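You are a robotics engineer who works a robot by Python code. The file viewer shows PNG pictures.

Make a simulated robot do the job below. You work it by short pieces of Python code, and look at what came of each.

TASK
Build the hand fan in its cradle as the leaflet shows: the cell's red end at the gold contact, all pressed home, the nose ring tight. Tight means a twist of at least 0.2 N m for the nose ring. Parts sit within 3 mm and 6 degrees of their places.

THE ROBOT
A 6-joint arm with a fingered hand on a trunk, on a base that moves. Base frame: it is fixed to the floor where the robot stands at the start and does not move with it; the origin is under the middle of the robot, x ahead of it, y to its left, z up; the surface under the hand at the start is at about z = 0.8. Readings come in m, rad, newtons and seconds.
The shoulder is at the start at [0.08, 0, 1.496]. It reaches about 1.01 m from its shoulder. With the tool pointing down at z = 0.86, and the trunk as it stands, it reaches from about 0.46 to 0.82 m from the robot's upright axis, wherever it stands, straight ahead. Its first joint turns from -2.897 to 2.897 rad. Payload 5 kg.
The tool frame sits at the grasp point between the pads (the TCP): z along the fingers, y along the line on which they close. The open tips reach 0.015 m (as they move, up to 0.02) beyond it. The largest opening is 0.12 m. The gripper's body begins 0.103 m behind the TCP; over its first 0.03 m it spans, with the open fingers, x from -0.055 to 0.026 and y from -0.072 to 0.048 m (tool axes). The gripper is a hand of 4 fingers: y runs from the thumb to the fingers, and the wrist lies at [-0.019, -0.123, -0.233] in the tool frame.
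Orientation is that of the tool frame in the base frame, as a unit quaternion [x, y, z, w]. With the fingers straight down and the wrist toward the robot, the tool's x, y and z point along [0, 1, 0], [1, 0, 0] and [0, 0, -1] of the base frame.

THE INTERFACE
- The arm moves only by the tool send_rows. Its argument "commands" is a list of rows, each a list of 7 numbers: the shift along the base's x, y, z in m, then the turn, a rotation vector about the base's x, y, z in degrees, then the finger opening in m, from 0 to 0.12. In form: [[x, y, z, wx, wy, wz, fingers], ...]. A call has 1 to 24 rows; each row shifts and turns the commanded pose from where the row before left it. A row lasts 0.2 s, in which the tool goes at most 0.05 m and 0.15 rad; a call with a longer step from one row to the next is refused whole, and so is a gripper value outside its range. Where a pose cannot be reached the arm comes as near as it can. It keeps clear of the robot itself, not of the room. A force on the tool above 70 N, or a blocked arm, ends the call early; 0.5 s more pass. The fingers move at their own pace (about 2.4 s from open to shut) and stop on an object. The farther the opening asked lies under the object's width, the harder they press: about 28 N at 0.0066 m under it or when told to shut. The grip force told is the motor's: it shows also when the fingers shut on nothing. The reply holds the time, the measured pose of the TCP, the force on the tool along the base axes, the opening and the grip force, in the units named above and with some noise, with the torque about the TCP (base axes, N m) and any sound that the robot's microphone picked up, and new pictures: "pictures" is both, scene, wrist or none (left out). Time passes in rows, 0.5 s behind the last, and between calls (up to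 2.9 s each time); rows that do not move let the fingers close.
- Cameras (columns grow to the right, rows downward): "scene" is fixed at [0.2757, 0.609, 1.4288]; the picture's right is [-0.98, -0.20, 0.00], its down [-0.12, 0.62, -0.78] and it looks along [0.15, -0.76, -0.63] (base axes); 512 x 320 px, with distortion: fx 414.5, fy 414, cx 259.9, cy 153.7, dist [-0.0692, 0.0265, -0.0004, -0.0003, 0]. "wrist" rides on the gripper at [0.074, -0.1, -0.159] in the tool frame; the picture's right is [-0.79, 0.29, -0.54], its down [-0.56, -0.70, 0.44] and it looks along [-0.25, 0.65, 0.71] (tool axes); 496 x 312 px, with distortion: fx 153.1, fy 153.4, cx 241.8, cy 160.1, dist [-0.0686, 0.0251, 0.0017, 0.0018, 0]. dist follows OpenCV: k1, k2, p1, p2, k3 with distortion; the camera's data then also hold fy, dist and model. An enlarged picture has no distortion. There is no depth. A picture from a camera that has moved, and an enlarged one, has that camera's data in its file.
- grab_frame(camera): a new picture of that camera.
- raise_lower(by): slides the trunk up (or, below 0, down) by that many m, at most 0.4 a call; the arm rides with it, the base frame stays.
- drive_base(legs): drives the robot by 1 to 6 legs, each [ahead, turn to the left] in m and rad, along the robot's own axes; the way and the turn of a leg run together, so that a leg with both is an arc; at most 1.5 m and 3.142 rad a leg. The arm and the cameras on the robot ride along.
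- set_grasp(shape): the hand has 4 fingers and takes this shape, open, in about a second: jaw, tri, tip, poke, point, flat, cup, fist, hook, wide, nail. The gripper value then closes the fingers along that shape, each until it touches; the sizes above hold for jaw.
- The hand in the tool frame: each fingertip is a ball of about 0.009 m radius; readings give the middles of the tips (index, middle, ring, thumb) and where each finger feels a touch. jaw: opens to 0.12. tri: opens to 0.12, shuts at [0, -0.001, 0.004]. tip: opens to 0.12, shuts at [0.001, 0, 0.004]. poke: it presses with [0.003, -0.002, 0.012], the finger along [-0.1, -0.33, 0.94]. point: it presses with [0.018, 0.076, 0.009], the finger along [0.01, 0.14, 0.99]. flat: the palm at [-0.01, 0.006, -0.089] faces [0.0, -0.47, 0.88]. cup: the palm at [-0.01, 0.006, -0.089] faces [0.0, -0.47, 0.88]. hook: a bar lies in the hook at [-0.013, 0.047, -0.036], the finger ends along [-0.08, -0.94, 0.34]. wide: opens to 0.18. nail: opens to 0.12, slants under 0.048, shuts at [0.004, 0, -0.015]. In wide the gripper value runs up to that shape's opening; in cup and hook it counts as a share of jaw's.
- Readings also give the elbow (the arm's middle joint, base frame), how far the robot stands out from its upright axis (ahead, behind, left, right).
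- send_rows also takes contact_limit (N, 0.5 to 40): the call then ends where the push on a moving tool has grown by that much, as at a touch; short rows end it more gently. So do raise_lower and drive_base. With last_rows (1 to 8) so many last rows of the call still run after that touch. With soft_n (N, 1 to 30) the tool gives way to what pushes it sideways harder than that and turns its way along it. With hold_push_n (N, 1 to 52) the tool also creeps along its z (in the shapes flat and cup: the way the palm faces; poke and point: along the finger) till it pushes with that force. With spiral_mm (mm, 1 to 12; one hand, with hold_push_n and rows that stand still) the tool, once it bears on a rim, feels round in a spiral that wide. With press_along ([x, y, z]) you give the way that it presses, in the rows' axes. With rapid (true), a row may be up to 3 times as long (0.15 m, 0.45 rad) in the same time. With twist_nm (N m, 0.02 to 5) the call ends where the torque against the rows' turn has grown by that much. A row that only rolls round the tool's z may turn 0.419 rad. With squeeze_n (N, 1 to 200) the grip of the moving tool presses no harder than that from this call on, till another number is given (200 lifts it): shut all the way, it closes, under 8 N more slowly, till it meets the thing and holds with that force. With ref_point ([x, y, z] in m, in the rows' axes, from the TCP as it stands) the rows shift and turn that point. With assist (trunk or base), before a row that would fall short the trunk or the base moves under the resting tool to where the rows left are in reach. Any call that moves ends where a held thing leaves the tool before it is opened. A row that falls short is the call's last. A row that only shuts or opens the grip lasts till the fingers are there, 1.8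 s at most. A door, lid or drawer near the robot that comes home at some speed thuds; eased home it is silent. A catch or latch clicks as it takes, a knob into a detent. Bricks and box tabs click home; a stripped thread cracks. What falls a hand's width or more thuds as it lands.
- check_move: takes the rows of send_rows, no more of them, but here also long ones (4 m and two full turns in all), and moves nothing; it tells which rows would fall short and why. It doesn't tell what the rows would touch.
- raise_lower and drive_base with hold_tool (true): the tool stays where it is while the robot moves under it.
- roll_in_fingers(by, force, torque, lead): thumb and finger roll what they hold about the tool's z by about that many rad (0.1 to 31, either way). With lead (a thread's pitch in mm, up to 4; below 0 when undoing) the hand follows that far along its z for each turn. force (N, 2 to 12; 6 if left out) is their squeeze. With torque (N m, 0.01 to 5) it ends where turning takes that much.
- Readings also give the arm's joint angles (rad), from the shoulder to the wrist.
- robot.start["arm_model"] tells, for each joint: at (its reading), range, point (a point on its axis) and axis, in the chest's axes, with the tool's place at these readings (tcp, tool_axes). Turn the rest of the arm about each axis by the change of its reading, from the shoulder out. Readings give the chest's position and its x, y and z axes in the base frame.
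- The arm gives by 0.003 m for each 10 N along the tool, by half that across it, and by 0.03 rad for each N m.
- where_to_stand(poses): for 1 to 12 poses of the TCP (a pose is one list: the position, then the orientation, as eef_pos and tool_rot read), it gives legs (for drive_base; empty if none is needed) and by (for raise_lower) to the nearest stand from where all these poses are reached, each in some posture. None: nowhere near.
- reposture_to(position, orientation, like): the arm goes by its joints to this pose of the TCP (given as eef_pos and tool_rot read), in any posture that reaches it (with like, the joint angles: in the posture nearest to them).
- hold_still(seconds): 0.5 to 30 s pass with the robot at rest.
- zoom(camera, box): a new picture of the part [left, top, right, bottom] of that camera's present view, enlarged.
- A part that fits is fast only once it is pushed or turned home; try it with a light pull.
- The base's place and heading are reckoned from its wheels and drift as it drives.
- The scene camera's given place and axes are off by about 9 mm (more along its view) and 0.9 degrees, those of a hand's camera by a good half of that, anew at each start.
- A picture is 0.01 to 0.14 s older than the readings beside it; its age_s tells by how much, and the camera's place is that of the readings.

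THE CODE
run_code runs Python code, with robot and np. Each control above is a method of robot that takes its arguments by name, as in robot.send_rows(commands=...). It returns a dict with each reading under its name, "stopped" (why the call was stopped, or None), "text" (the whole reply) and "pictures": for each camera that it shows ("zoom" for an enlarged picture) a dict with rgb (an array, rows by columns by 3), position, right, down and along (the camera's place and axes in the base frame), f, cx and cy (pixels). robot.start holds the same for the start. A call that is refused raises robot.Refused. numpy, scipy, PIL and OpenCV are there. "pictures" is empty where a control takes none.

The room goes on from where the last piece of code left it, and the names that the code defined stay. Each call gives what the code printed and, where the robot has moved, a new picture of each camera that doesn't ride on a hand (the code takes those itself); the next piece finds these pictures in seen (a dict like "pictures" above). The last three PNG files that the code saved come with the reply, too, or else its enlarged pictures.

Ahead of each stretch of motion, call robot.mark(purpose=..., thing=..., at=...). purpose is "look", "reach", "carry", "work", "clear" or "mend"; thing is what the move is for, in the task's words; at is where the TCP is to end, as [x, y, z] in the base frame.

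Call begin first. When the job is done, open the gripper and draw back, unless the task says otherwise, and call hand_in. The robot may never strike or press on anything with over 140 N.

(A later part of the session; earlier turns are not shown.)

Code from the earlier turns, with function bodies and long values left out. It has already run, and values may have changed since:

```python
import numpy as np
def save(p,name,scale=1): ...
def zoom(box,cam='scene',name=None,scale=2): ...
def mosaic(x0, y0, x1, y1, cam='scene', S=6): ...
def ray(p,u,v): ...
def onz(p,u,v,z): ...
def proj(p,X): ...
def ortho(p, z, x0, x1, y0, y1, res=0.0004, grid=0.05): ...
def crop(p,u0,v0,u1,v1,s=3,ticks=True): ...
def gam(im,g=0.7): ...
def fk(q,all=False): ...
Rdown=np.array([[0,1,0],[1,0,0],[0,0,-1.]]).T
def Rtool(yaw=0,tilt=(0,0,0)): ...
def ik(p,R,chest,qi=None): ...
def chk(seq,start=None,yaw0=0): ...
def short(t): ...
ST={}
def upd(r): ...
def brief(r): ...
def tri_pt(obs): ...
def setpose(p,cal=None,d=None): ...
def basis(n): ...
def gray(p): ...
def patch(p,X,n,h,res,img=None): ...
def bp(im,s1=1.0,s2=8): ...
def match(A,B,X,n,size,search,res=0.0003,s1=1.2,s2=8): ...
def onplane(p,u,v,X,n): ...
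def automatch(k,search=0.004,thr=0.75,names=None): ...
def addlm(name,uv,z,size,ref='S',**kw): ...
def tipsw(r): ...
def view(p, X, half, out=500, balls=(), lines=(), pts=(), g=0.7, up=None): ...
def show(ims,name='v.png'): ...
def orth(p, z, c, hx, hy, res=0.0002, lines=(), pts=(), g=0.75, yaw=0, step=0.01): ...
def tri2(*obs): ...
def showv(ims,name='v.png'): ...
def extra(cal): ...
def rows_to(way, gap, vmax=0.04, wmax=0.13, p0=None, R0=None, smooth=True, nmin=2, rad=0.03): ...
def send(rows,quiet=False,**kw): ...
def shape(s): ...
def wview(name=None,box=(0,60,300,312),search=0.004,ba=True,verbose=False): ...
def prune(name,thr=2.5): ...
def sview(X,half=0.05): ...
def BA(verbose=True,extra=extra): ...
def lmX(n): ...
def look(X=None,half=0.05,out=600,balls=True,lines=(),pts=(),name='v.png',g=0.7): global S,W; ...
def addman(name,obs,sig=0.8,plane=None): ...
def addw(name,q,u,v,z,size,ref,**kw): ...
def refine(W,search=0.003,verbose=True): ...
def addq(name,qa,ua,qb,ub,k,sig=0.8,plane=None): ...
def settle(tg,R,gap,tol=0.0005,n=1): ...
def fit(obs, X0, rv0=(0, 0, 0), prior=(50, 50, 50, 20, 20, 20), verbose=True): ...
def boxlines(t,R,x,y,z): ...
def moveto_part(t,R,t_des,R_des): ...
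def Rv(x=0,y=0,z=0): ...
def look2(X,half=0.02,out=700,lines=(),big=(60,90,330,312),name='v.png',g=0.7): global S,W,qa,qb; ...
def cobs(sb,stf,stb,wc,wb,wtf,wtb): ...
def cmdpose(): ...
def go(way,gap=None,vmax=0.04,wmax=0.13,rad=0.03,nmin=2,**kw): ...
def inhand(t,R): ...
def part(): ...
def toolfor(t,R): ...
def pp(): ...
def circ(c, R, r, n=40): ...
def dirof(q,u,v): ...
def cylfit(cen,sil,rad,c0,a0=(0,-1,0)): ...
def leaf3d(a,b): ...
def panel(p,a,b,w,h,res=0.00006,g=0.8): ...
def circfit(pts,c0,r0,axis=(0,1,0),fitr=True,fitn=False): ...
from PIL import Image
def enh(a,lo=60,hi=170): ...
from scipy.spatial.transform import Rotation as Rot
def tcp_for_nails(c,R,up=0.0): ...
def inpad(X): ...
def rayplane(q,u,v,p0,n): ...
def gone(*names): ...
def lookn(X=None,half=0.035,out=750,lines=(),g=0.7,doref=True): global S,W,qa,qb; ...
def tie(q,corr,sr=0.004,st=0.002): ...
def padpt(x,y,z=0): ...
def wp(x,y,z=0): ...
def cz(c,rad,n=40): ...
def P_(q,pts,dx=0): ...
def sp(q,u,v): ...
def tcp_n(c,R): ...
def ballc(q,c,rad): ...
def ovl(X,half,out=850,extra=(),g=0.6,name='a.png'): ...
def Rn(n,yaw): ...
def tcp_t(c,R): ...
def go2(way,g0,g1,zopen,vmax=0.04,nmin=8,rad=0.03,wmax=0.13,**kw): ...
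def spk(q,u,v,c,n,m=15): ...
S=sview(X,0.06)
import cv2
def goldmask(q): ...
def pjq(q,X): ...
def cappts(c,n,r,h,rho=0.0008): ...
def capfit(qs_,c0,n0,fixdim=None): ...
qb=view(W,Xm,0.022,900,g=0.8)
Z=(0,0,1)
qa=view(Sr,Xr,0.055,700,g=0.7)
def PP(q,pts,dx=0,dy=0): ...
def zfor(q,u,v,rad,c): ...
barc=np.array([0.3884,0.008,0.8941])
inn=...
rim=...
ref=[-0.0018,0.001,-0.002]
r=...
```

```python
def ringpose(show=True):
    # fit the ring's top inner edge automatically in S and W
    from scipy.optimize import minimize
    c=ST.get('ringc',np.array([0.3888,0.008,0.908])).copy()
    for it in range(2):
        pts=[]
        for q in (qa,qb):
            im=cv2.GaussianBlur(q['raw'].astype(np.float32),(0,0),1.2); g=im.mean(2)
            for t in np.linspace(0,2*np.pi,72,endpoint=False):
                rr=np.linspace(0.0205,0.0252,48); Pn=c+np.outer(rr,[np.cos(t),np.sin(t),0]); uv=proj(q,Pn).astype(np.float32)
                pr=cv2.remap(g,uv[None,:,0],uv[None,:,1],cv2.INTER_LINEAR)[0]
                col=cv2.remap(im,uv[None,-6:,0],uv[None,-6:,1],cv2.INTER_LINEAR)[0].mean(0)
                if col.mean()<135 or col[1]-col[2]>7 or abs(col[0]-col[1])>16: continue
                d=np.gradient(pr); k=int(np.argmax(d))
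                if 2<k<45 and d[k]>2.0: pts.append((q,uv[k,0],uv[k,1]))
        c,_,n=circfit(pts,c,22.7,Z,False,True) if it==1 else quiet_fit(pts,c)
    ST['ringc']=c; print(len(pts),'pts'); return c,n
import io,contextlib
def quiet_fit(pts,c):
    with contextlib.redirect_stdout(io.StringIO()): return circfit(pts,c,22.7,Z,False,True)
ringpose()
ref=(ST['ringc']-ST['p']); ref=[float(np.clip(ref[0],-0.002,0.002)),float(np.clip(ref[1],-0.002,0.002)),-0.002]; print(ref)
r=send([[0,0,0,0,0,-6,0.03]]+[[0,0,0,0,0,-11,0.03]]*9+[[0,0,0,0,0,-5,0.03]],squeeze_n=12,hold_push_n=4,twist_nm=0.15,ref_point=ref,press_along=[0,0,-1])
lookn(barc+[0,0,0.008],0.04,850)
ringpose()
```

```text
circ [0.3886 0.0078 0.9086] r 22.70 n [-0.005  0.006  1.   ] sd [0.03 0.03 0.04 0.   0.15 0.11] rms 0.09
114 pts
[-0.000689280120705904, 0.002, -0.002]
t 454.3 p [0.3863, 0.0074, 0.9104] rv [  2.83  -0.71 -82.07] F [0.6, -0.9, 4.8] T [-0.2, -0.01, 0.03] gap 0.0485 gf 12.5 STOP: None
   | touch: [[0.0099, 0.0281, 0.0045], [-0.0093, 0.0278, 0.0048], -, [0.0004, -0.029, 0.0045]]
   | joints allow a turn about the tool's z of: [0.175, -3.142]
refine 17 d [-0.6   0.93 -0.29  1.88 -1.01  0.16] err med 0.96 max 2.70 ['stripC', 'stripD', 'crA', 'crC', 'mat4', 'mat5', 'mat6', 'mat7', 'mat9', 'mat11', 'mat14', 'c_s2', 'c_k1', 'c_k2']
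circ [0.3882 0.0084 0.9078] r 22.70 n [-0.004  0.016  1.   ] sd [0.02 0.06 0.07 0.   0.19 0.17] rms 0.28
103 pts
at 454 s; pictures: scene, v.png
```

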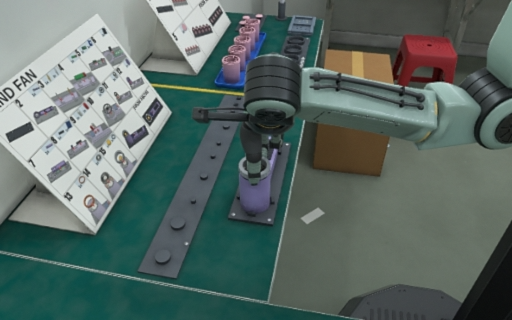

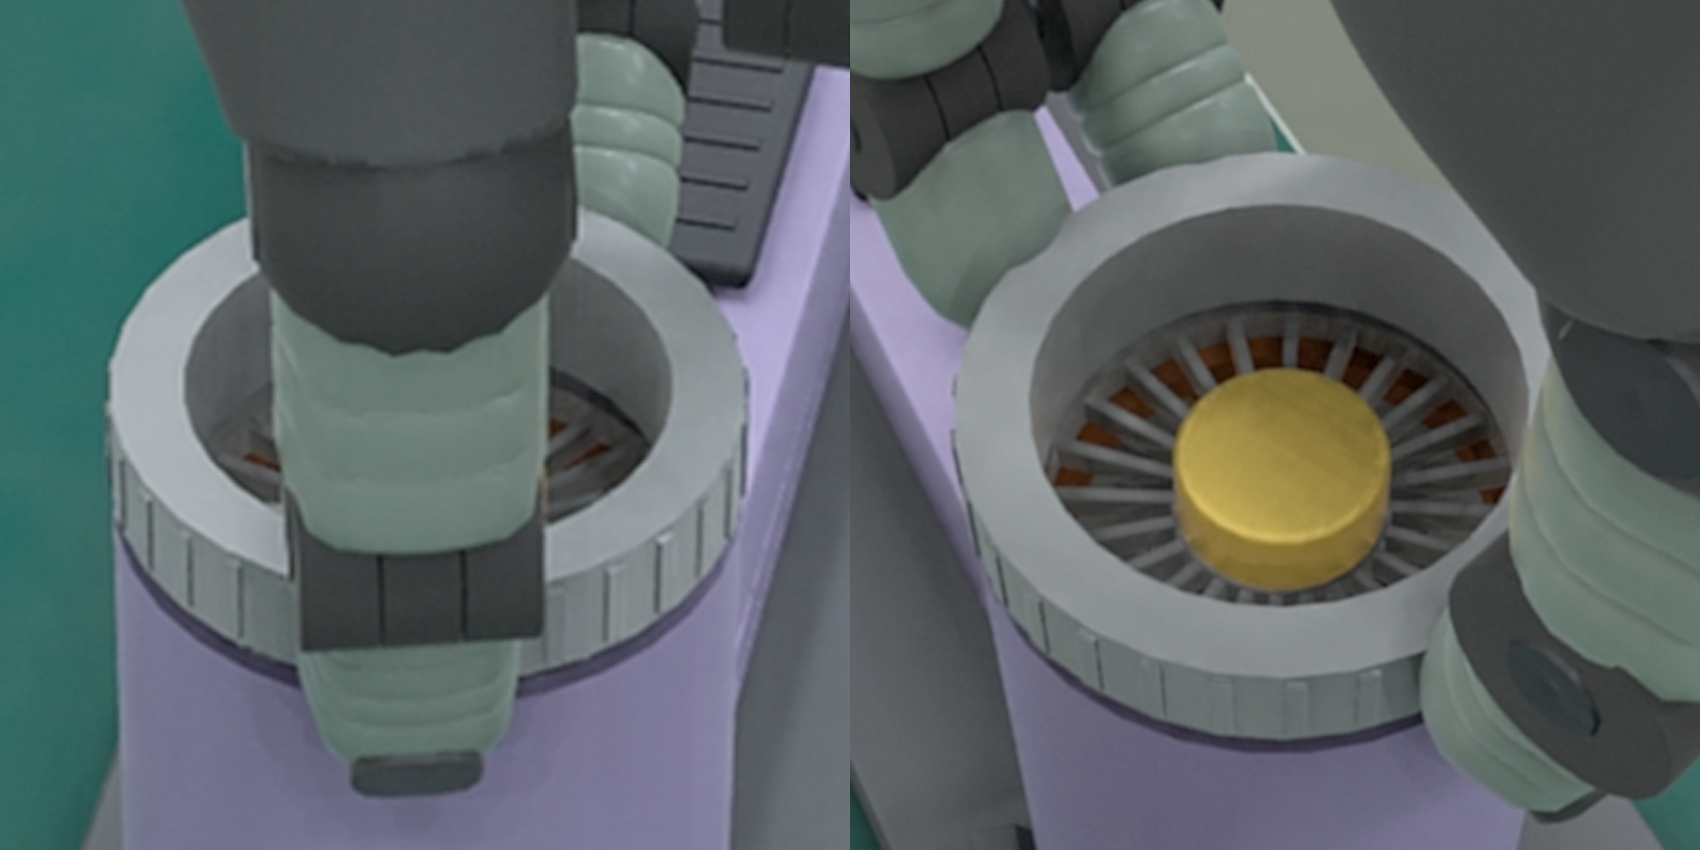

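```python
def yawof():
    y=ST['R'][:,1]; return np.degrees(np.arctan2(y[1],y[0]))
def rewind(z,y1=85):
    p0,R0=cmdpose(); y0=yawof()
    Rl=Rv(0,0,y0)@Rdown; w=np.degrees(Rot.from_matrix(Rl@R0.T).as_rotvec())
    d=np.array([0.3888,0.008,z])-p0
    up=np.array([0,0,ST['p'][2]-p0[2]])
    rows=[[*up,0,0,0,0.066]]
    d=d-up
    rows+=[[*(d/2),*(w/2),0.066]]*2
    tot=y1-y0; v=np.array([0.45,0.8]+[1]*8+[0.75,0.4]); v=v/v.sum()*tot
    rows+=[[0,0,0,0,0,float(a),0.066] for a in v]
    return send(rows,squeeze_n=12)
r=rewind(0.9072)
lookn(barc+[0,0,0.008],0.05,700)
ringpose(); print(tipsw(r))
```

```text
t 458.0 p [0.3892, 0.0092, 0.9075] rv [-0.89 -0.71 85.3 ] F [0.9, -0.5, -0.6] T [-0.02, -0.01, -0.02] gap 0.0667 gf 0.1 STOP: None
   | joints allow a turn about the tool's z of: [3.142, -0.175]
refine 20 d [ 0.73  0.25 -0.11 -1.29  0.46  0.19] err med 0.45 max 1.01 ['crC', 'mat5', 'c_s2', 'c_k2']
circ [0.3881 0.0084 0.9079] r 22.70 n [-0.018 -0.001  1.   ] sd [0.02 0.03 0.03 0.   0.16 0.19] rms 0.26
92 pts
[[ 0.3818  0.0516  0.9019]
 [ 0.4057  0.0497  0.9029]
 [ 0.4198 -0.0016  0.9745]
 [ 0.386  -0.0333  0.9032]]
at 458 s; pictures: scene, v.png
```

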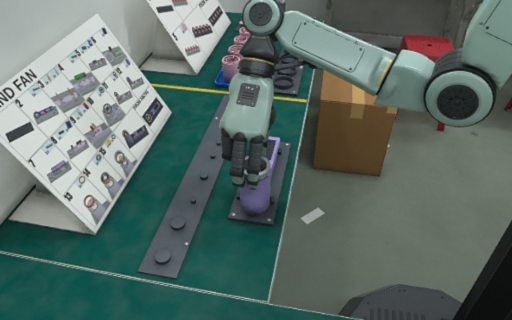

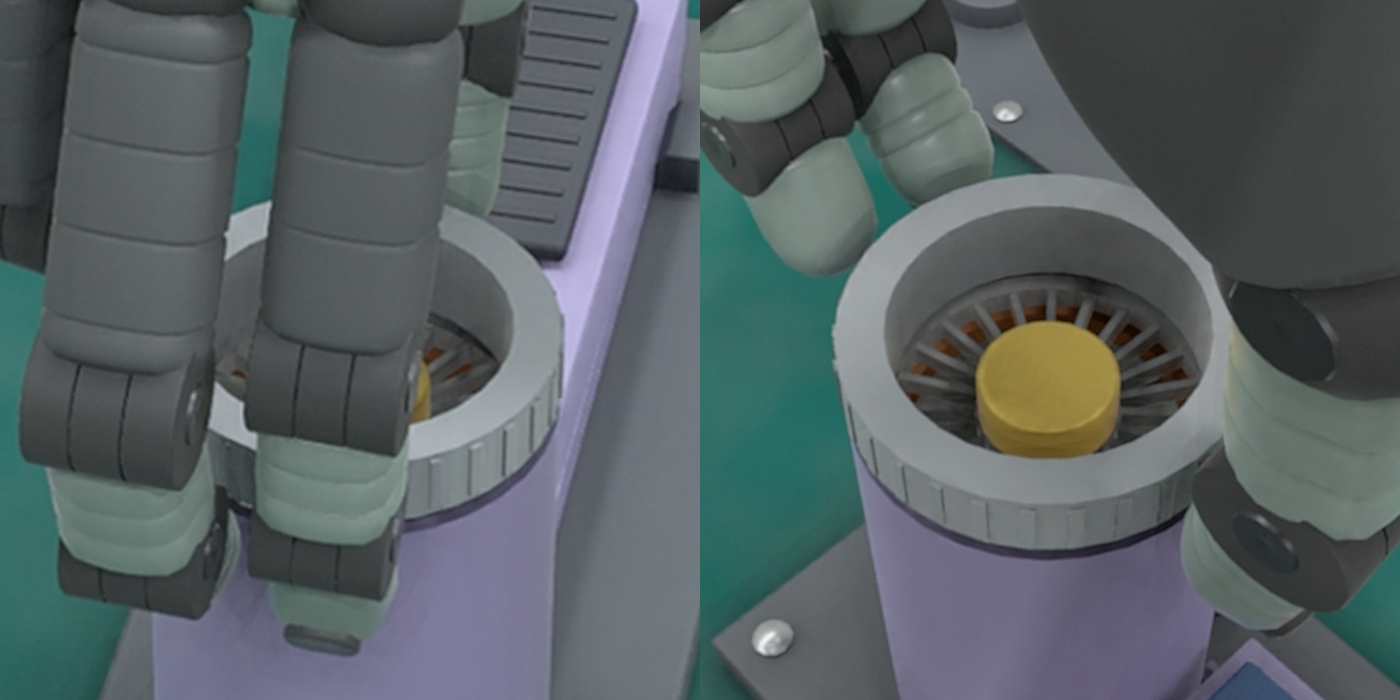

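```python
def stroke(ytarget=-82,step=10,tw=0.12,sq=12):
    tot=yawof()-ytarget; n=int(np.ceil(tot/step))+1
    v=np.array([0.5]+[1]*(n-2)+[0.5]); v=v/v.sum()*tot
    return send([[0,0,0,0,0,-float(a),0.03] for a in v],squeeze_n=sq,hold_push_n=3,twist_nm=tw,press_along=[0,0,-1],ref_point=[float(x) for x in ST['R']@np.array([0.0008,0,0.002])])
r=send([[0,-0.001,0.0005,0,0,0,0.045],[0,0,0,0,0,0,0.03],[0,0,0,0,0,0,0.03]],squeeze_n=12)
if r['grasp_force']>8:
    r=stroke()
lookn(barc+[0,0,0.008],0.04,700)
ringpose()
```

```text
t 459.6 p [0.3895, 0.0073, 0.907] rv [-0.8  -0.44 84.95] F [0.4, 0.8, -0.1] T [-0.03, -0.01, 0.03] gap 0.0503 gf 11.8 STOP: None
   | mean force: [0.29, -0.05, 0.26]
   | touch: [[0.0102, 0.0271, 0.0048], [-0.0103, 0.0275, 0.0046], -, [0.0007, -0.0309, 0.0038]]
   | joints allow a turn about the tool's z of: [3.142, -0.175]
t 463.6 p [0.3881, 0.006, 0.9045] rv [ -0.18  -0.18 -82.09] F [-1.0, -0.4, 3.0] T [-0.02, 0.02, 0.06] gap 0.0497 gf 12.4 STOP: None
   | touch: [[0.0094, 0.027, 0.0049], [-0.0105, 0.0264, 0.005], -, [-0.0001, -0.0308, 0.0048]]
   | joints allow a turn about the tool's z of: [0.175, -3.142]
refine 17 d [-2.13  1.61  1.1   0.32 -1.25  2.32] err med 0.99 max 3.04 ['stripC', 'stripD', 'crA', 'crC', 'mat4', 'mat6', 'mat7', 'mat9', 'mat11', 'mat13', 'mat14', 'mat19', 'c_s2', 'c_k1', 'c_k2']
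circ [0.3879 0.0086 0.9068] r 22.70 n [0.003 0.017 1.   ] sd [0.02 0.08 0.08 0.   0.21 0.16] rms 0.23
88 pts
at 464 s; pictures: scene, v.png
```

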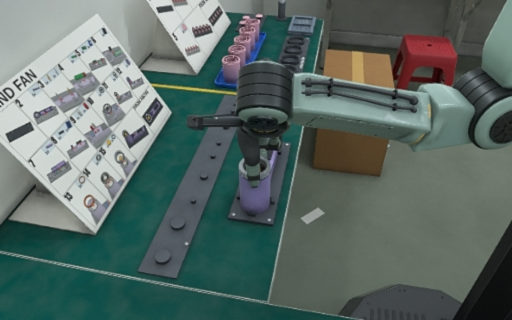

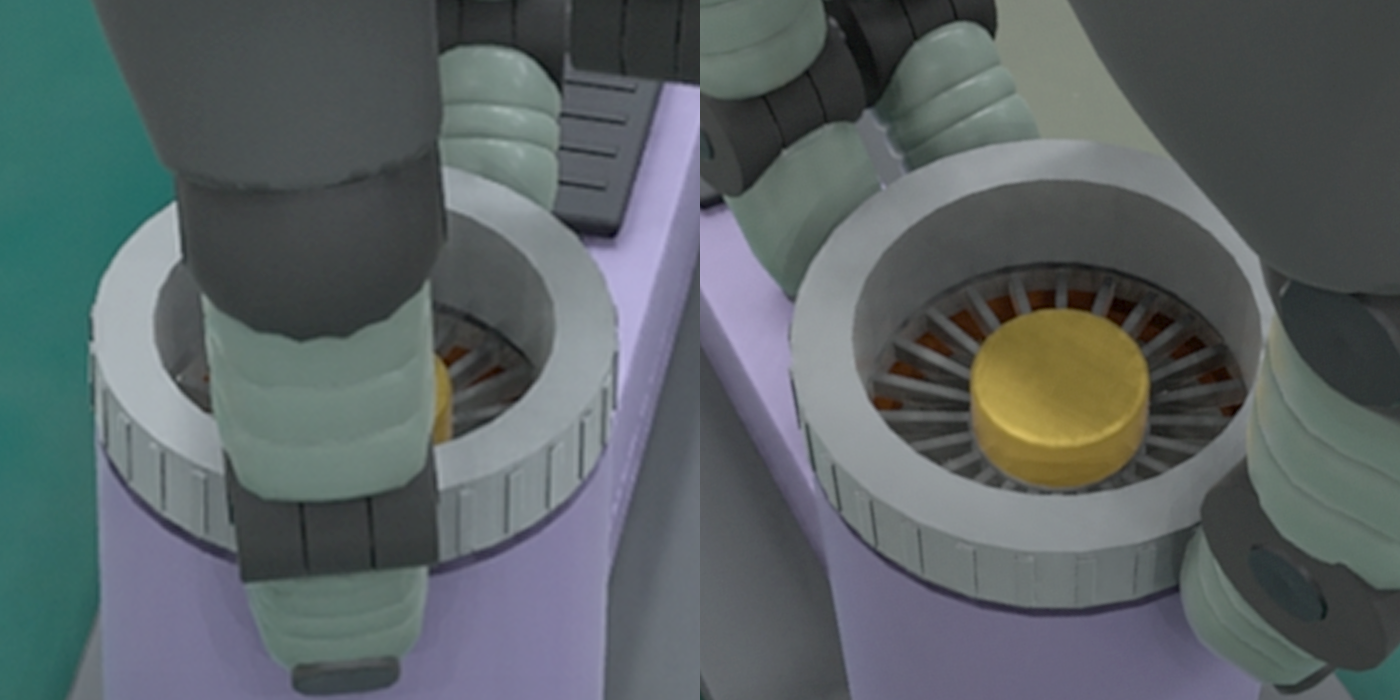

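```python
r=rewind(0.9068)
r=send([[0,-0.0005,0,0,0,0,0.045],[0,0,0,0,0,0,0.03],[0,0,0,0,0,0,0.03]],squeeze_n=12)
if r['grasp_force']>8:
    r=stroke(step=9)
lookn(barc+[0,0,0.008],0.04,700)
ringpose()
```

```text
t 467.2 p [0.3882, 0.0082, 0.9078] rv [-0.8  -0.27 85.53] F [-0.1, -0.3, -0.4] T [0.01, -0.01, -0.01] gap 0.0666 gf 0.0 STOP: None
   | joints allow a turn about the tool's z of: [3.142, -0.175]
t 468.9 p [0.3878, 0.0097, 0.9079] rv [-0.62 -0.09 85.3 ] F [0.6, -0.4, 0.4] T [0.04, 0.05, 0.04] gap 0.0496 gf 11.9 STOP: None
   | mean force: [-0.31, -0.46, -0.27]
   | touch: [[0.008, 0.0272, 0.0049], [-0.0086, 0.0279, 0.0048], -, [0.0003, -0.0312, 0.004]]
   | joints allow a turn about the tool's z of: [3.142, -0.175]
t 473.4 p [0.3875, 0.008, 0.9065] rv [ -0.18  -0.18 -82.32] F [1.2, -3.2, 2.9] T [-0.02, -0.02, 0.05] gap 0.0493 gf 11.7 STOP: None
   | touch: [[0.0087, 0.0269, 0.0051], [-0.0098, 0.0267, 0.004], -, [0.001, -0.0291, 0.0038]]
   | joints allow a turn about the tool's z of: [0.175, -3.142]
refine 14 d [-2.04  0.89  0.19  0.85 -1.06  1.47] err med 0.98 max 3.01 ['stripC', 'stripD', 'crA', 'crC', 'mat6', 'mat9', 'mat11', 'mat13', 'mat14', 'c_s2', 'c_k1', 'c_k2']
circ [0.3855 0.0094 0.9062] r 22.70 n [-0.007  0.025  1.   ] sd [0.02 0.08 0.08 0.   0.22 0.17] rms 0.23
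86 pts
at 473 s; pictures: scene, v.png
```

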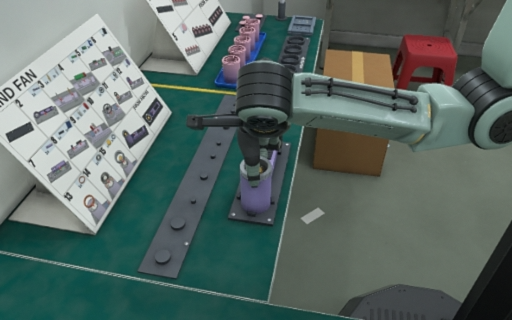

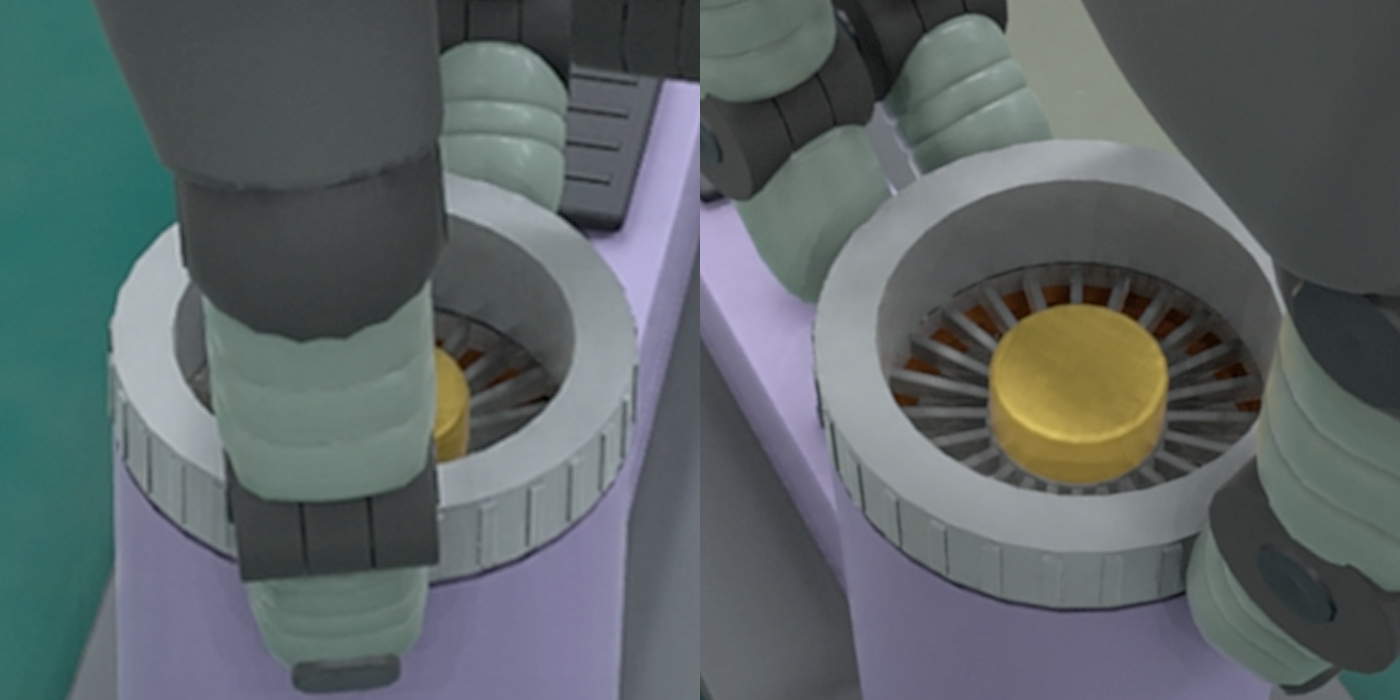

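```python
r=rewind(0.9058)
lookn(barc+[0,0,0.008],0.04,700)
ST['ringc']=np.array([0.388,0.008,0.906]); ringpose(); print(tipsw(r))
```

```text
t 477.1 p [0.3877, 0.0079, 0.9053] rv [-1.07 -0.36 85.53] F [0.2, -0.2, -0.2] T [0.01, -0.01, 0.01] gap 0.067 gf 0.1 STOP: None
   | joints allow a turn about the tool's z of: [3.142, -0.175]
refine 20 d [ 0.56  1.63  0.55 -0.85  0.48 -0.06] err med 0.43 max 1.66 ['crC', 'mat5', 'c_s2', 'c_k2']
circ [0.3866 0.0084 0.9062] r 22.70 n [-0.011  0.006  1.   ] sd [0.02 0.02 0.03 0.   0.16 0.16] rms 0.29
98 pts
[[ 0.3801  0.0506  0.8999]
 [ 0.4026  0.0489  0.8995]
 [ 0.419  -0.0025  0.9711]
 [ 0.3839 -0.0354  0.9014]]
at 477 s; pictures: scene, v.png
```

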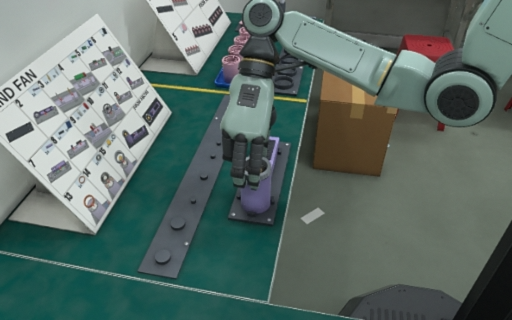

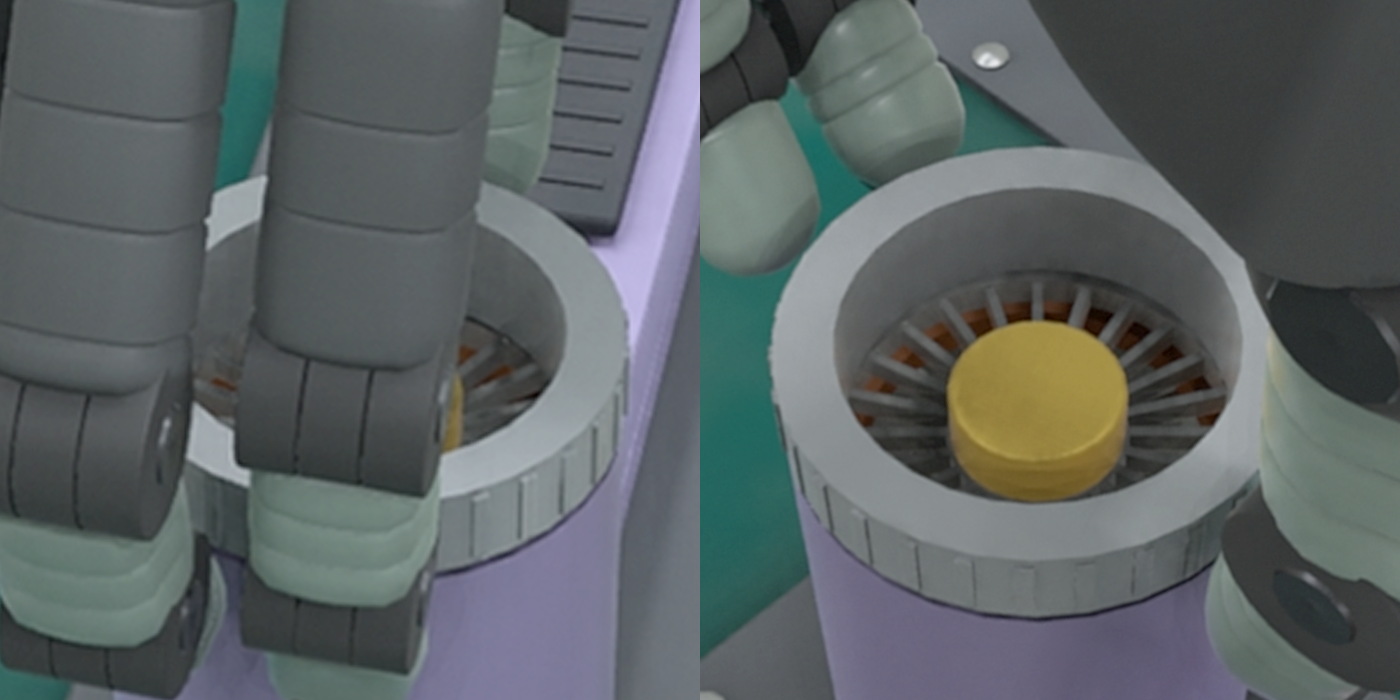

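```python
r=send([[0,0,0.001,0,0,0,0.045],[0,0,0,0,0,0,0.03],[0,0,0,0,0,0,0.03]],squeeze_n=12)
if r['grasp_force']>8:
    r=stroke(step=6,tw=0.12)
print(r['text'])
lookn(barc+[0,0,0.008],0.04,700)
ringpose()
```

```text
t 478.8 p [0.3886, 0.0091, 0.9059] rv [-0.89 -0.18 85.3 ] F [-0.1, 0.2, 0.7] T [0.03, 0.03, -0.06] gap 0.0492 gf 12.1 STOP: None
   | mean force: [0.17, -0.68, -0.13]
   | touch: [[0.0092, 0.0262, 0.0052], [-0.008, 0.0268, 0.0052], -, [0.0002, -0.0306, 0.0039]]
   | joints allow a turn about the tool's z of: [3.142, -0.175]
t 485.5 p [0.3849, 0.0062, 0.9045] rv [ -0.09   0.62 -81.74] F [-0.1, -2.3, 3.0] T [-0.03, 0.01, 0.05] gap 0.0498 gf 12.2 STOP: None
   | touch: [[0.0102, 0.0277, 0.0045], [-0.0085, 0.0273, 0.0053], -, [0.0008, -0.0299, 0.0045]]
   | joints allow a turn about the tool's z of: [0.175, -3.142]
time_s: 485.5
eef_pos: [0.3849, 0.0062, 0.9045]
tool_rot: [0.997, 0.072, -0.004, -0.003]
force: [-0.1, -2.3, 3.0]
ft_torque: [-0.03, 0.01, 0.05]
finger_gap: 0.0498
grasp_force: 12.2
shape: tri
fingertips: [[0.0113, 0.0324, 0.0051], [-0.0108, 0.0335, 0.0054], [-0.0322, -0.0052, -0.0767], [-0.0001, -0.0363, 0.0043]]
touch: [[0.0102, 0.0277, 0.0045], [-0.0085, 0.0273, 0.0053], -, [0.0008, -0.0299, 0.0045]]
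joint angles: [-0.323, 0.035, 0.0, 1.791, -0.663, -1.888, 1.557]
elbow: [0.0296, 0.0154, 1.0905]
joints allow a turn about the tool's z of: [0.175, -3.142]
trunk travel left (down, up): [-0.775, 0.065]
robot x, y, heading: [-0.1, -0.0028, 0.002]
stands out: [0.561, 0.296, 0.338, 0.338]
chest position: [-0.0998, -0.0006, 1.496]
chest axes: [[1.0, 0.0021, 0.0002], [-0.0021, 1.0, 0.0004], [-0.0002, -0.0004, 1.0]]
refine 15 d [-0.08  1.98  0.06  0.48 -2.46 -1.62] err med 1.24 max 3.00 ['stripC', 'stripD', 'crA', 'crC', 'mat6', 'mat7', 'mat9', 'mat11', 'mat13', 'mat14', 'mat15', 'c_s2', 'c_k1', 'c_k2']
circ [0.3865 0.0087 0.9052] r 22.70 n [0.001 0.018 1.   ] sd [0.02 0.08 0.08 0.   0.21 0.17] rms 0.25
86 pts
at 485 s; pictures: scene, v.png
```

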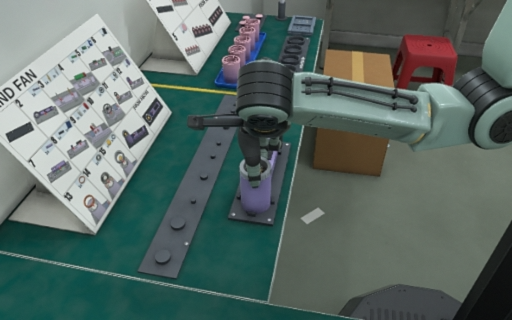

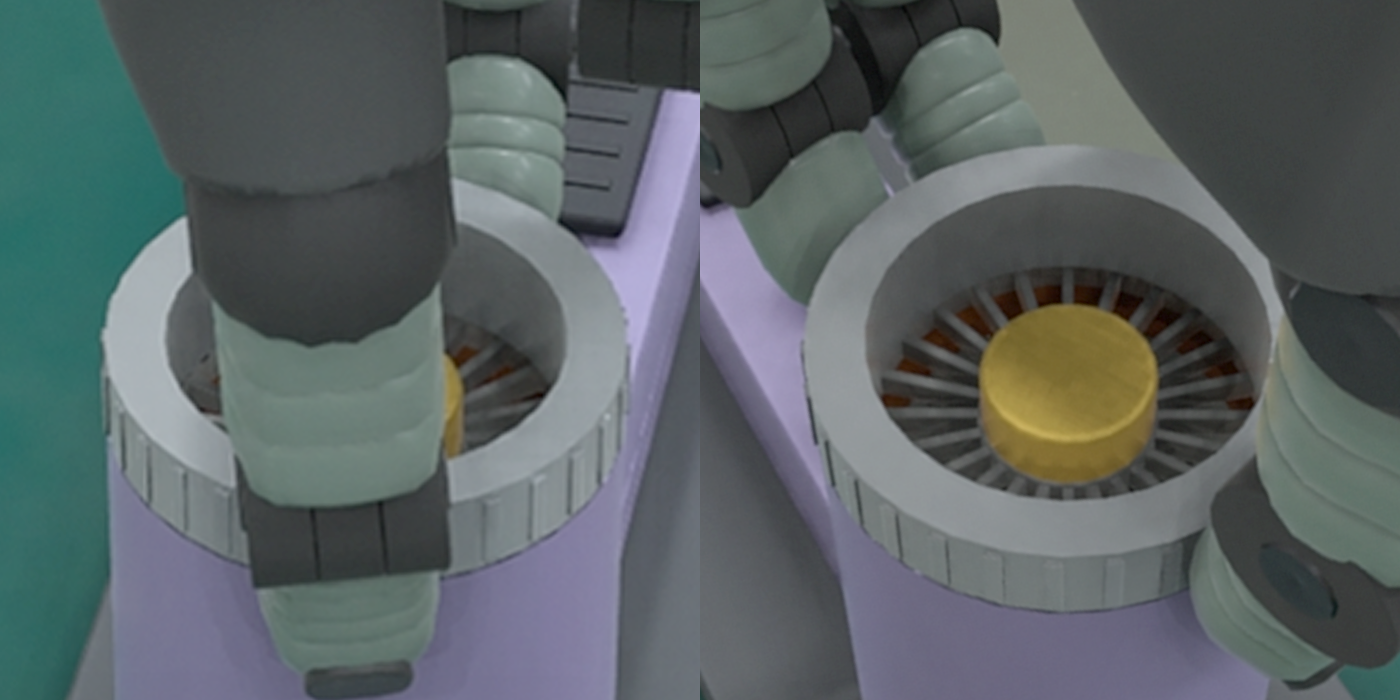

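```python
def rewind(z,y1=85,c=(0.3878,0.008)):
    p0,R0=cmdpose(); y0=yawof()
    Rl=Rv(0,0,y0)@Rdown; w=np.degrees(Rot.from_matrix(Rl@R0.T).as_rotvec())
    d=np.array([c[0],c[1],z])-p0
    up=np.array([0,0,ST['p'][2]-p0[2]])
    rows=[[*up,0,0,0,0.066]]
    d=d-up
    rows+=[[*(d/2),*(w/2),0.066]]*2
    tot=y1-y0; m=max(1,int(np.ceil(tot/16.5-2.4))); v=np.array([0.45,0.8]+[1]*m+[0.75,0.4]); v=v/v.sum()*tot
    rows+=[[0,0,0,0,0,float(a),0.066] for a in v]
    return send(rows,squeeze_n=12)
r=rewind(0.9055,y1=55)
r=send([[0,0,0,0,0,0,0.045],[0,0,0,0,0,0,0.03],[0,0,0,0,0,0,0.03]],squeeze_n=14)
if r['grasp_force']>8:
    r=stroke(ytarget=-50,step=4.6,tw=0.12,sq=14)
print(r['text'])
lookn(barc+[0,0,0.008],0.04,700)
ringpose()
```

```text
t 488.9 p [0.3876, 0.0099, 0.9061] rv [-0.51 -0.34 55.45] F [0.1, -0.4, 0.3] T [0.03, 0.0, 0.01] gap 0.0668 gf 0.2 STOP: None
   | joints allow a turn about the tool's z of: [2.618, -0.698]
t 490.6 p [0.3875, 0.0094, 0.9059] rv [-0.17 -0.17 55.2 ] F [-1.2, -1.7, -0.1] T [0.0, 0.01, -0.02] gap 0.0493 gf 14.1 STOP: None
   | mean force: [-0.36, -1.21, -0.11]
   | touch: [[0.0095, 0.0259, 0.0048], [-0.0094, 0.0271, 0.0049], -, [-0.0016, -0.0312, 0.0039]]
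   | joints allow a turn about the tool's z of: [2.618, -0.698]
t 493.5 p [0.3886, 0.0088, 0.9049] rv [ 0.   -0.16 10.3 ] F [0.4, -2.4, 1.5] T [-0.05, 0.03, 0.15] gap 0.0495 gf 14.1 STOP: stopped in row 12: the torque grew by the amount asked; the commanded pose is now the measured one
   | touch: [[0.0104, 0.0261, 0.0061], [-0.0099, 0.0276, 0.005], -, [-0.001, -0.0303, 0.0042]]
   | joints allow a turn about the tool's z of: [1.745, -1.571]
   | stopped in row 12: the torque grew by the amount asked; the commanded pose is now the measured one
time_s: 493.5
eef_pos: [0.3886, 0.0088, 0.9049]
tool_rot: [0.641, 0.768, 0.001, 0.001]
force: [0.4, -2.4, 1.5]
ft_torque: [-0.05, 0.03, 0.15]
finger_gap: 0.0495
grasp_force: 14.1
shape: tri
fingertips: [[0.0101, 0.0317, 0.0051], [-0.0114, 0.0338, 0.0055], [-0.0335, -0.0048, -0.0778], [-0.0001, -0.0379, 0.0048]]
touch: [[0.0104, 0.0261, 0.0061], [-0.0099, 0.0276, 0.005], -, [-0.001, -0.0303, 0.0042]]
joint angles: [0.113, -0.209, 0.0, 2.033, 0.187, -1.199, -0.302]
elbow: [-0.0661, 0.0084, 1.0881]
joints allow a turn about the tool's z of: [1.745, -1.571]
trunk travel left (down, up): [-0.775, 0.065]
robot x, y, heading: [-0.1, -0.0028, 0.002]
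stands out: [0.569, 0.296, 0.338, 0.338]
chest position: [-0.0992, -0.0006, 1.496]
chest axes: [[1.0, 0.0021, -0.0002], [-0.0021, 1.0, 0.0004], [0.0002, -0.0004, 1.0]]
stopped in row 12: the torque grew by the amount asked; the commanded pose is now the measured one
refine 61 d [ 0.53  0.24 -0.8   0.61 -1.6  -0.82] err med 0.26 max 2.08 ['stripB', 'stripC', 'stripD', 'crA', 'crC', 'mat28', 'c_s1', 'c_s2', 'c_s3', 'c_k1', 'c_k2']
circ [0.3877 0.009  0.9055] r 22.70 n [-0.011  0.006  1.   ] sd [0.03 0.04 0.04 0.   0.14 0.11] rms 0.09
118 pts
at 494 s; pictures: scene, v.png
```

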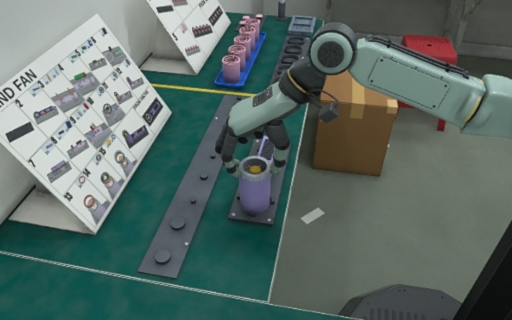

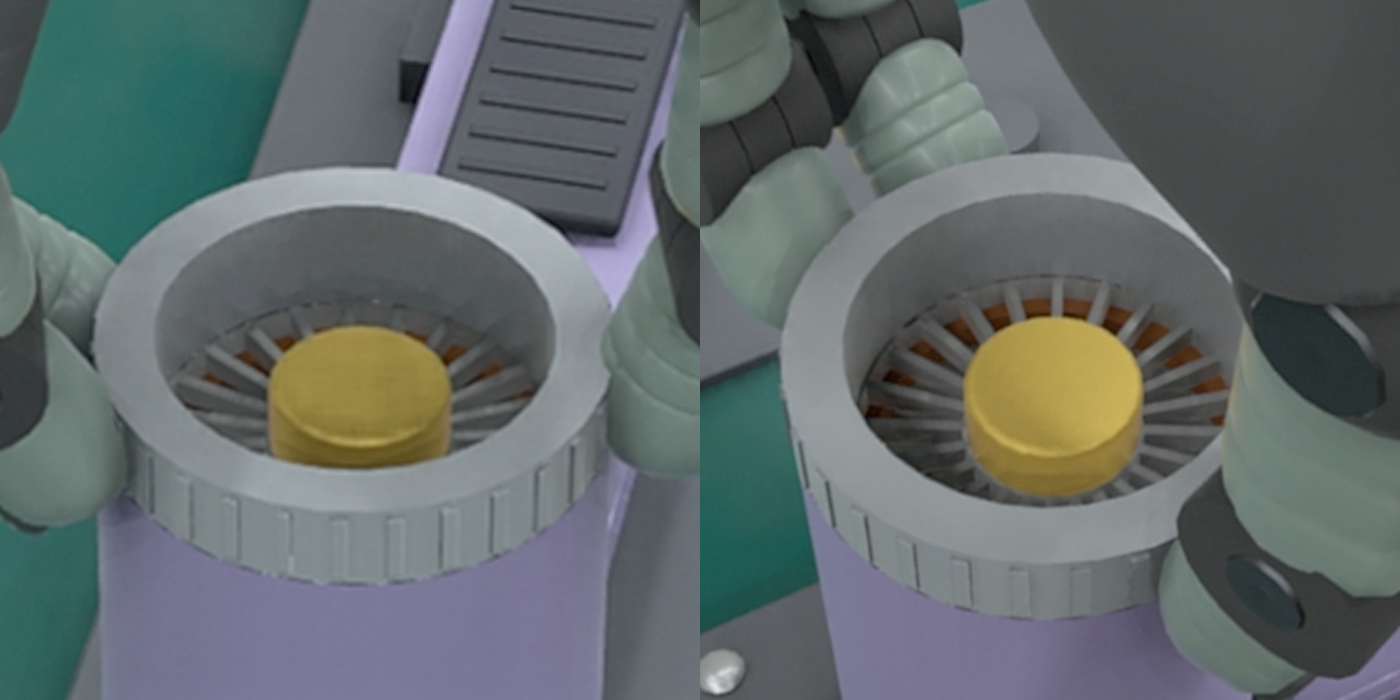

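```python
r=send([[0,0,0,0,0,-1.5,0.03]]*16,squeeze_n=17,hold_push_n=4,twist_nm=0.14,press_along=[0,0,-1])
print(r['text'])
lookn(barc+[0,0,0.008],0.04,700)
ringpose()
```

```text
t 495.4 p [0.39, 0.0089, 0.9044] rv [ 0.   -0.32  6.32] F [0.3, -0.8, 1.6] T [-0.02, 0.05, 0.23] gap 0.0495 gf 17.4 STOP: stopped in row 4: the torque grew by the amount asked; the commanded pose is now the measured one
   | touch: [[0.009, 0.0262, 0.0052], [-0.0092, 0.0277, 0.0051], -, [-0.0011, -0.0298, 0.0034]]
   | joints allow a turn about the tool's z of: [1.745, -1.571]
   | stopped in row 4: the torque grew by the amount asked; the commanded pose is now the measured one
time_s: 495.4
eef_pos: [0.39, 0.0089, 0.9044]
tool_rot: [0.667, 0.745, 0.002, 0.002]
force: [0.3, -0.8, 1.6]
ft_torque: [-0.02, 0.05, 0.23]
finger_gap: 0.0495
grasp_force: 17.4
shape: tri
fingertips: [[0.0119, 0.0323, 0.0042], [-0.0114, 0.0338, 0.0055], [-0.0335, -0.0048, -0.0778], [0.0002, -0.0371, 0.0036]]
touch: [[0.009, 0.0262, 0.0052], [-0.0092, 0.0277, 0.0051], -, [-0.0011, -0.0298, 0.0034]]
joint angles: [0.086, -0.216, 0.0, 2.039, 0.127, -1.182, -0.204]
elbow: [-0.0686, 0.0064, 1.0896]
joints allow a turn about the tool's z of: [1.745, -1.571]
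trunk travel left (down, up): [-0.775, 0.065]
robot x, y, heading: [-0.1, -0.0028, 0.002]
stands out: [0.569, 0.296, 0.338, 0.338]
chest position: [-0.0993, -0.0002, 1.496]
chest axes: [[1.0, 0.0022, -0.0001], [-0.0022, 1.0, 0.0001], [0.0001, -0.0001, 1.0]]
stopped in row 4: the torque grew by the amount asked; the commanded pose is now the measured one
refine 62 d [-0.17  0.09 -0.49 -0.95  0.3  -0.09] err med 0.24 max 2.29 ['stripB', 'stripC', 'stripD', 'crA', 'crB', 'crC', 'mat19', 'mat28', 'c_s1', 'c_s2', 'c_s3', 'c_k1', 'c_k2', 'c_k3']
circ [0.3885 0.0089 0.9054] r 22.70 n [-0.01   0.003  1.   ] sd [0.03 0.05 0.05 0.   0.15 0.11] rms 0.13
108 pts
at 495 s; pictures: scene, v.png
```

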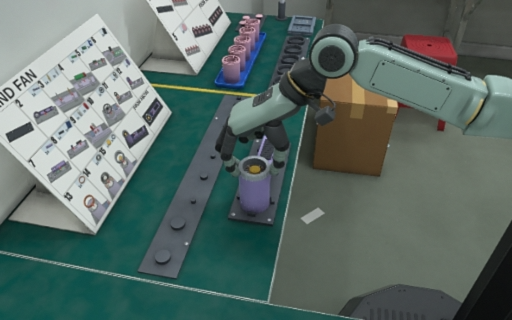

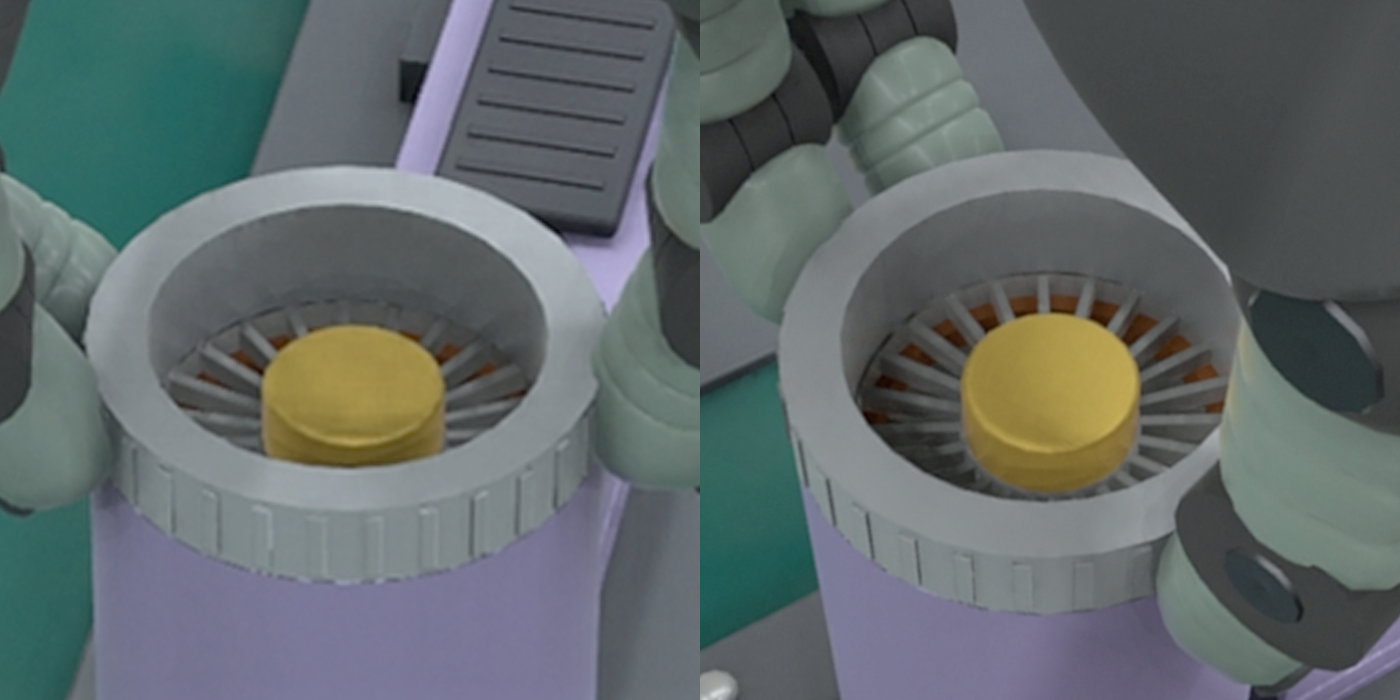

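```python
r=send([[0,0,0,0,0,-1.0,0.03]]*5+[[0,0,0,0,0,0,0.03]]*2,squeeze_n=18,hold_push_n=4,twist_nm=0.13,press_along=[0,0,-1])
print(r['text'])
lookn(barc+[0,0,0.008],0.04,700)
ringpose()
```

```text
t 498.1 p [0.3901, 0.0092, 0.9041] rv [ 0.08 -0.57  1.46] F [0.2, -0.8, 5.1] T [-0.02, 0.03, 0.33] gap 0.0495 gf 18.3 STOP: None
   | mean force: [0.15, -1.26, 3.89]
   | touch: [[0.0091, 0.0259, 0.0048], [-0.0093, 0.0288, 0.0041], -, [-0.0018, -0.0303, 0.0023]]
   | joints allow a turn about the tool's z of: [1.571, -1.745]
time_s: 498.1
eef_pos: [0.3901, 0.0092, 0.9041]
tool_rot: [0.698, 0.716, 0.004, 0.003]
force: [0.2, -0.8, 5.1]
mean force: [0.15, -1.26, 3.89]
ft_torque: [-0.02, 0.03, 0.33]
finger_gap: 0.0495
grasp_force: 18.3
shape: tri
fingertips: [[0.0112, 0.0314, 0.0054], [-0.0118, 0.0343, 0.005], [-0.0335, -0.0048, -0.0778], [-0.0005, -0.0373, 0.0032]]
touch: [[0.0091, 0.0259, 0.0048], [-0.0093, 0.0288, 0.0041], -, [-0.0018, -0.0303, 0.0023]]
joint angles: [0.052, -0.227, 0.0, 2.042, 0.052, -1.162, -0.079]
elbow: [-0.0732, 0.0021, 1.0892]
joints allow a turn about the tool's z of: [1.571, -1.745]
trunk travel left (down, up): [-0.775, 0.065]
robot x, y, heading: [-0.1, -0.0028, 0.002]
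stands out: [0.567, 0.296, 0.338, 0.338]
chest position: [-0.0998, -0.0003, 1.496]
chest axes: [[1.0, 0.0022, 0.0002], [-0.0022, 1.0, 0.0001], [-0.0002, -0.0001, 1.0]]
refine 65 d [-0.18 -0.27 -0.8   0.17  0.09 -1.42] err med 0.27 max 2.47 ['stripB', 'stripC', 'stripD', 'crA', 'crB', 'crC', 'mat19', 'c_s1', 'c_s2', 'c_s3', 'c_k1', 'c_k2', 'c_k3']
circ [0.3887 0.009  0.9055] r 22.70 n [-0.007  0.004  1.   ] sd [0.03 0.08 0.07 0.   0.17 0.11] rms 0.14
97 pts
at 498 s; pictures: scene, v.png
```

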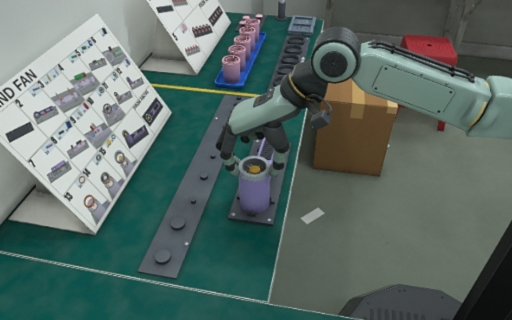

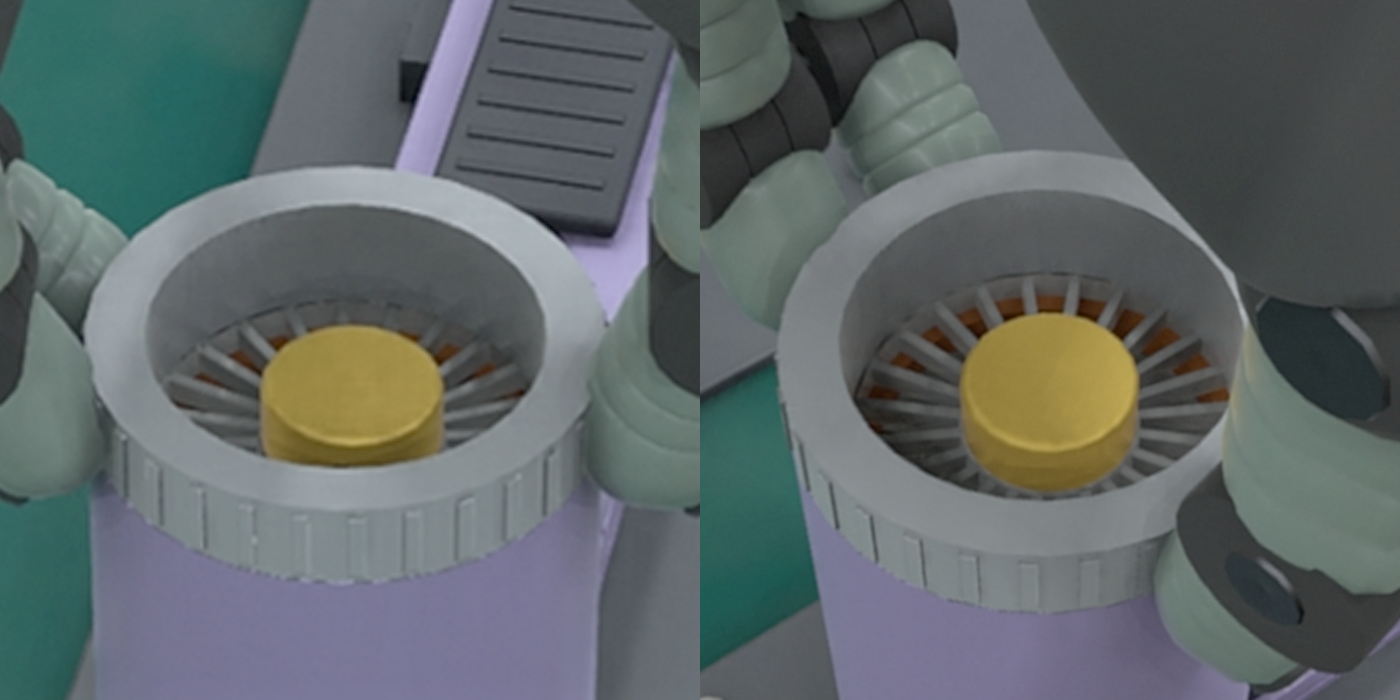

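```python
qa_before=view(S,barc+[0,0,0.008],0.04,700)['rgb']
robot.mark(purpose='clear',thing='nose ring',at=[0.46,0.01,1.03])
r=send([[0,0,0.0015,0,0,0,0.066],[0,0,0.001,0,0,0,0.075],[0,0,0.004,0,0,0,0.08]],squeeze_n=18)
if r['finger_gap']>0.068:
    r=go([[0.389,0.009,0.975],[0.46,0.01,1.03]],gap=(0.08,0.10),vmax=0.035,rad=0.03)
Sf=sview([0.39,-0.08,0.84],0.17)
Wf=wview(None,box=(0,0,496,312)); refine(Wf)
q1=view(Sf,[0.39,-0.07,0.84],(0.08,0.125),700); q2=view(Wf,[0.39,-0.07,0.84],(0.125,0.125),1093)
h=min(q1['rgb'].shape[0],q2['rgb'].shape[0])
Image.fromarray(np.hstack([q1['rgb'][:h],q2['rgb'][:h]]).astype(np.uint8)).save('a.png')
Image.fromarray(np.hstack([qa_before,view(Sf,barc+[0,0,0.008],0.04,700)['rgb']]).astype(np.uint8)).save('b.png')
```

```text
t 499.2 p [0.3894, 0.0085, 0.9088] rv [ 0.08 -0.57  0.97] F [-0.6, -0.4, 0.3] T [-0.01, 0.0, -0.03] gap 0.0626 gf 0.0 STOP: None
   | joints allow a turn about the tool's z of: [1.571, -1.745]
refine 92 d [ 0.17  0.77 -0.53  0.07  0.22 -1.72] err med 0.19 max 2.27 ['stripB', 'stripC', 'stripD', 'crA', 'crB', 'crC', 'mat19', 'c_s1', 'c_s2', 'c_s3', 'c_k1', 'c_k2', 'c_k3']
at 499 s; pictures: scene, a.png, b.png
```

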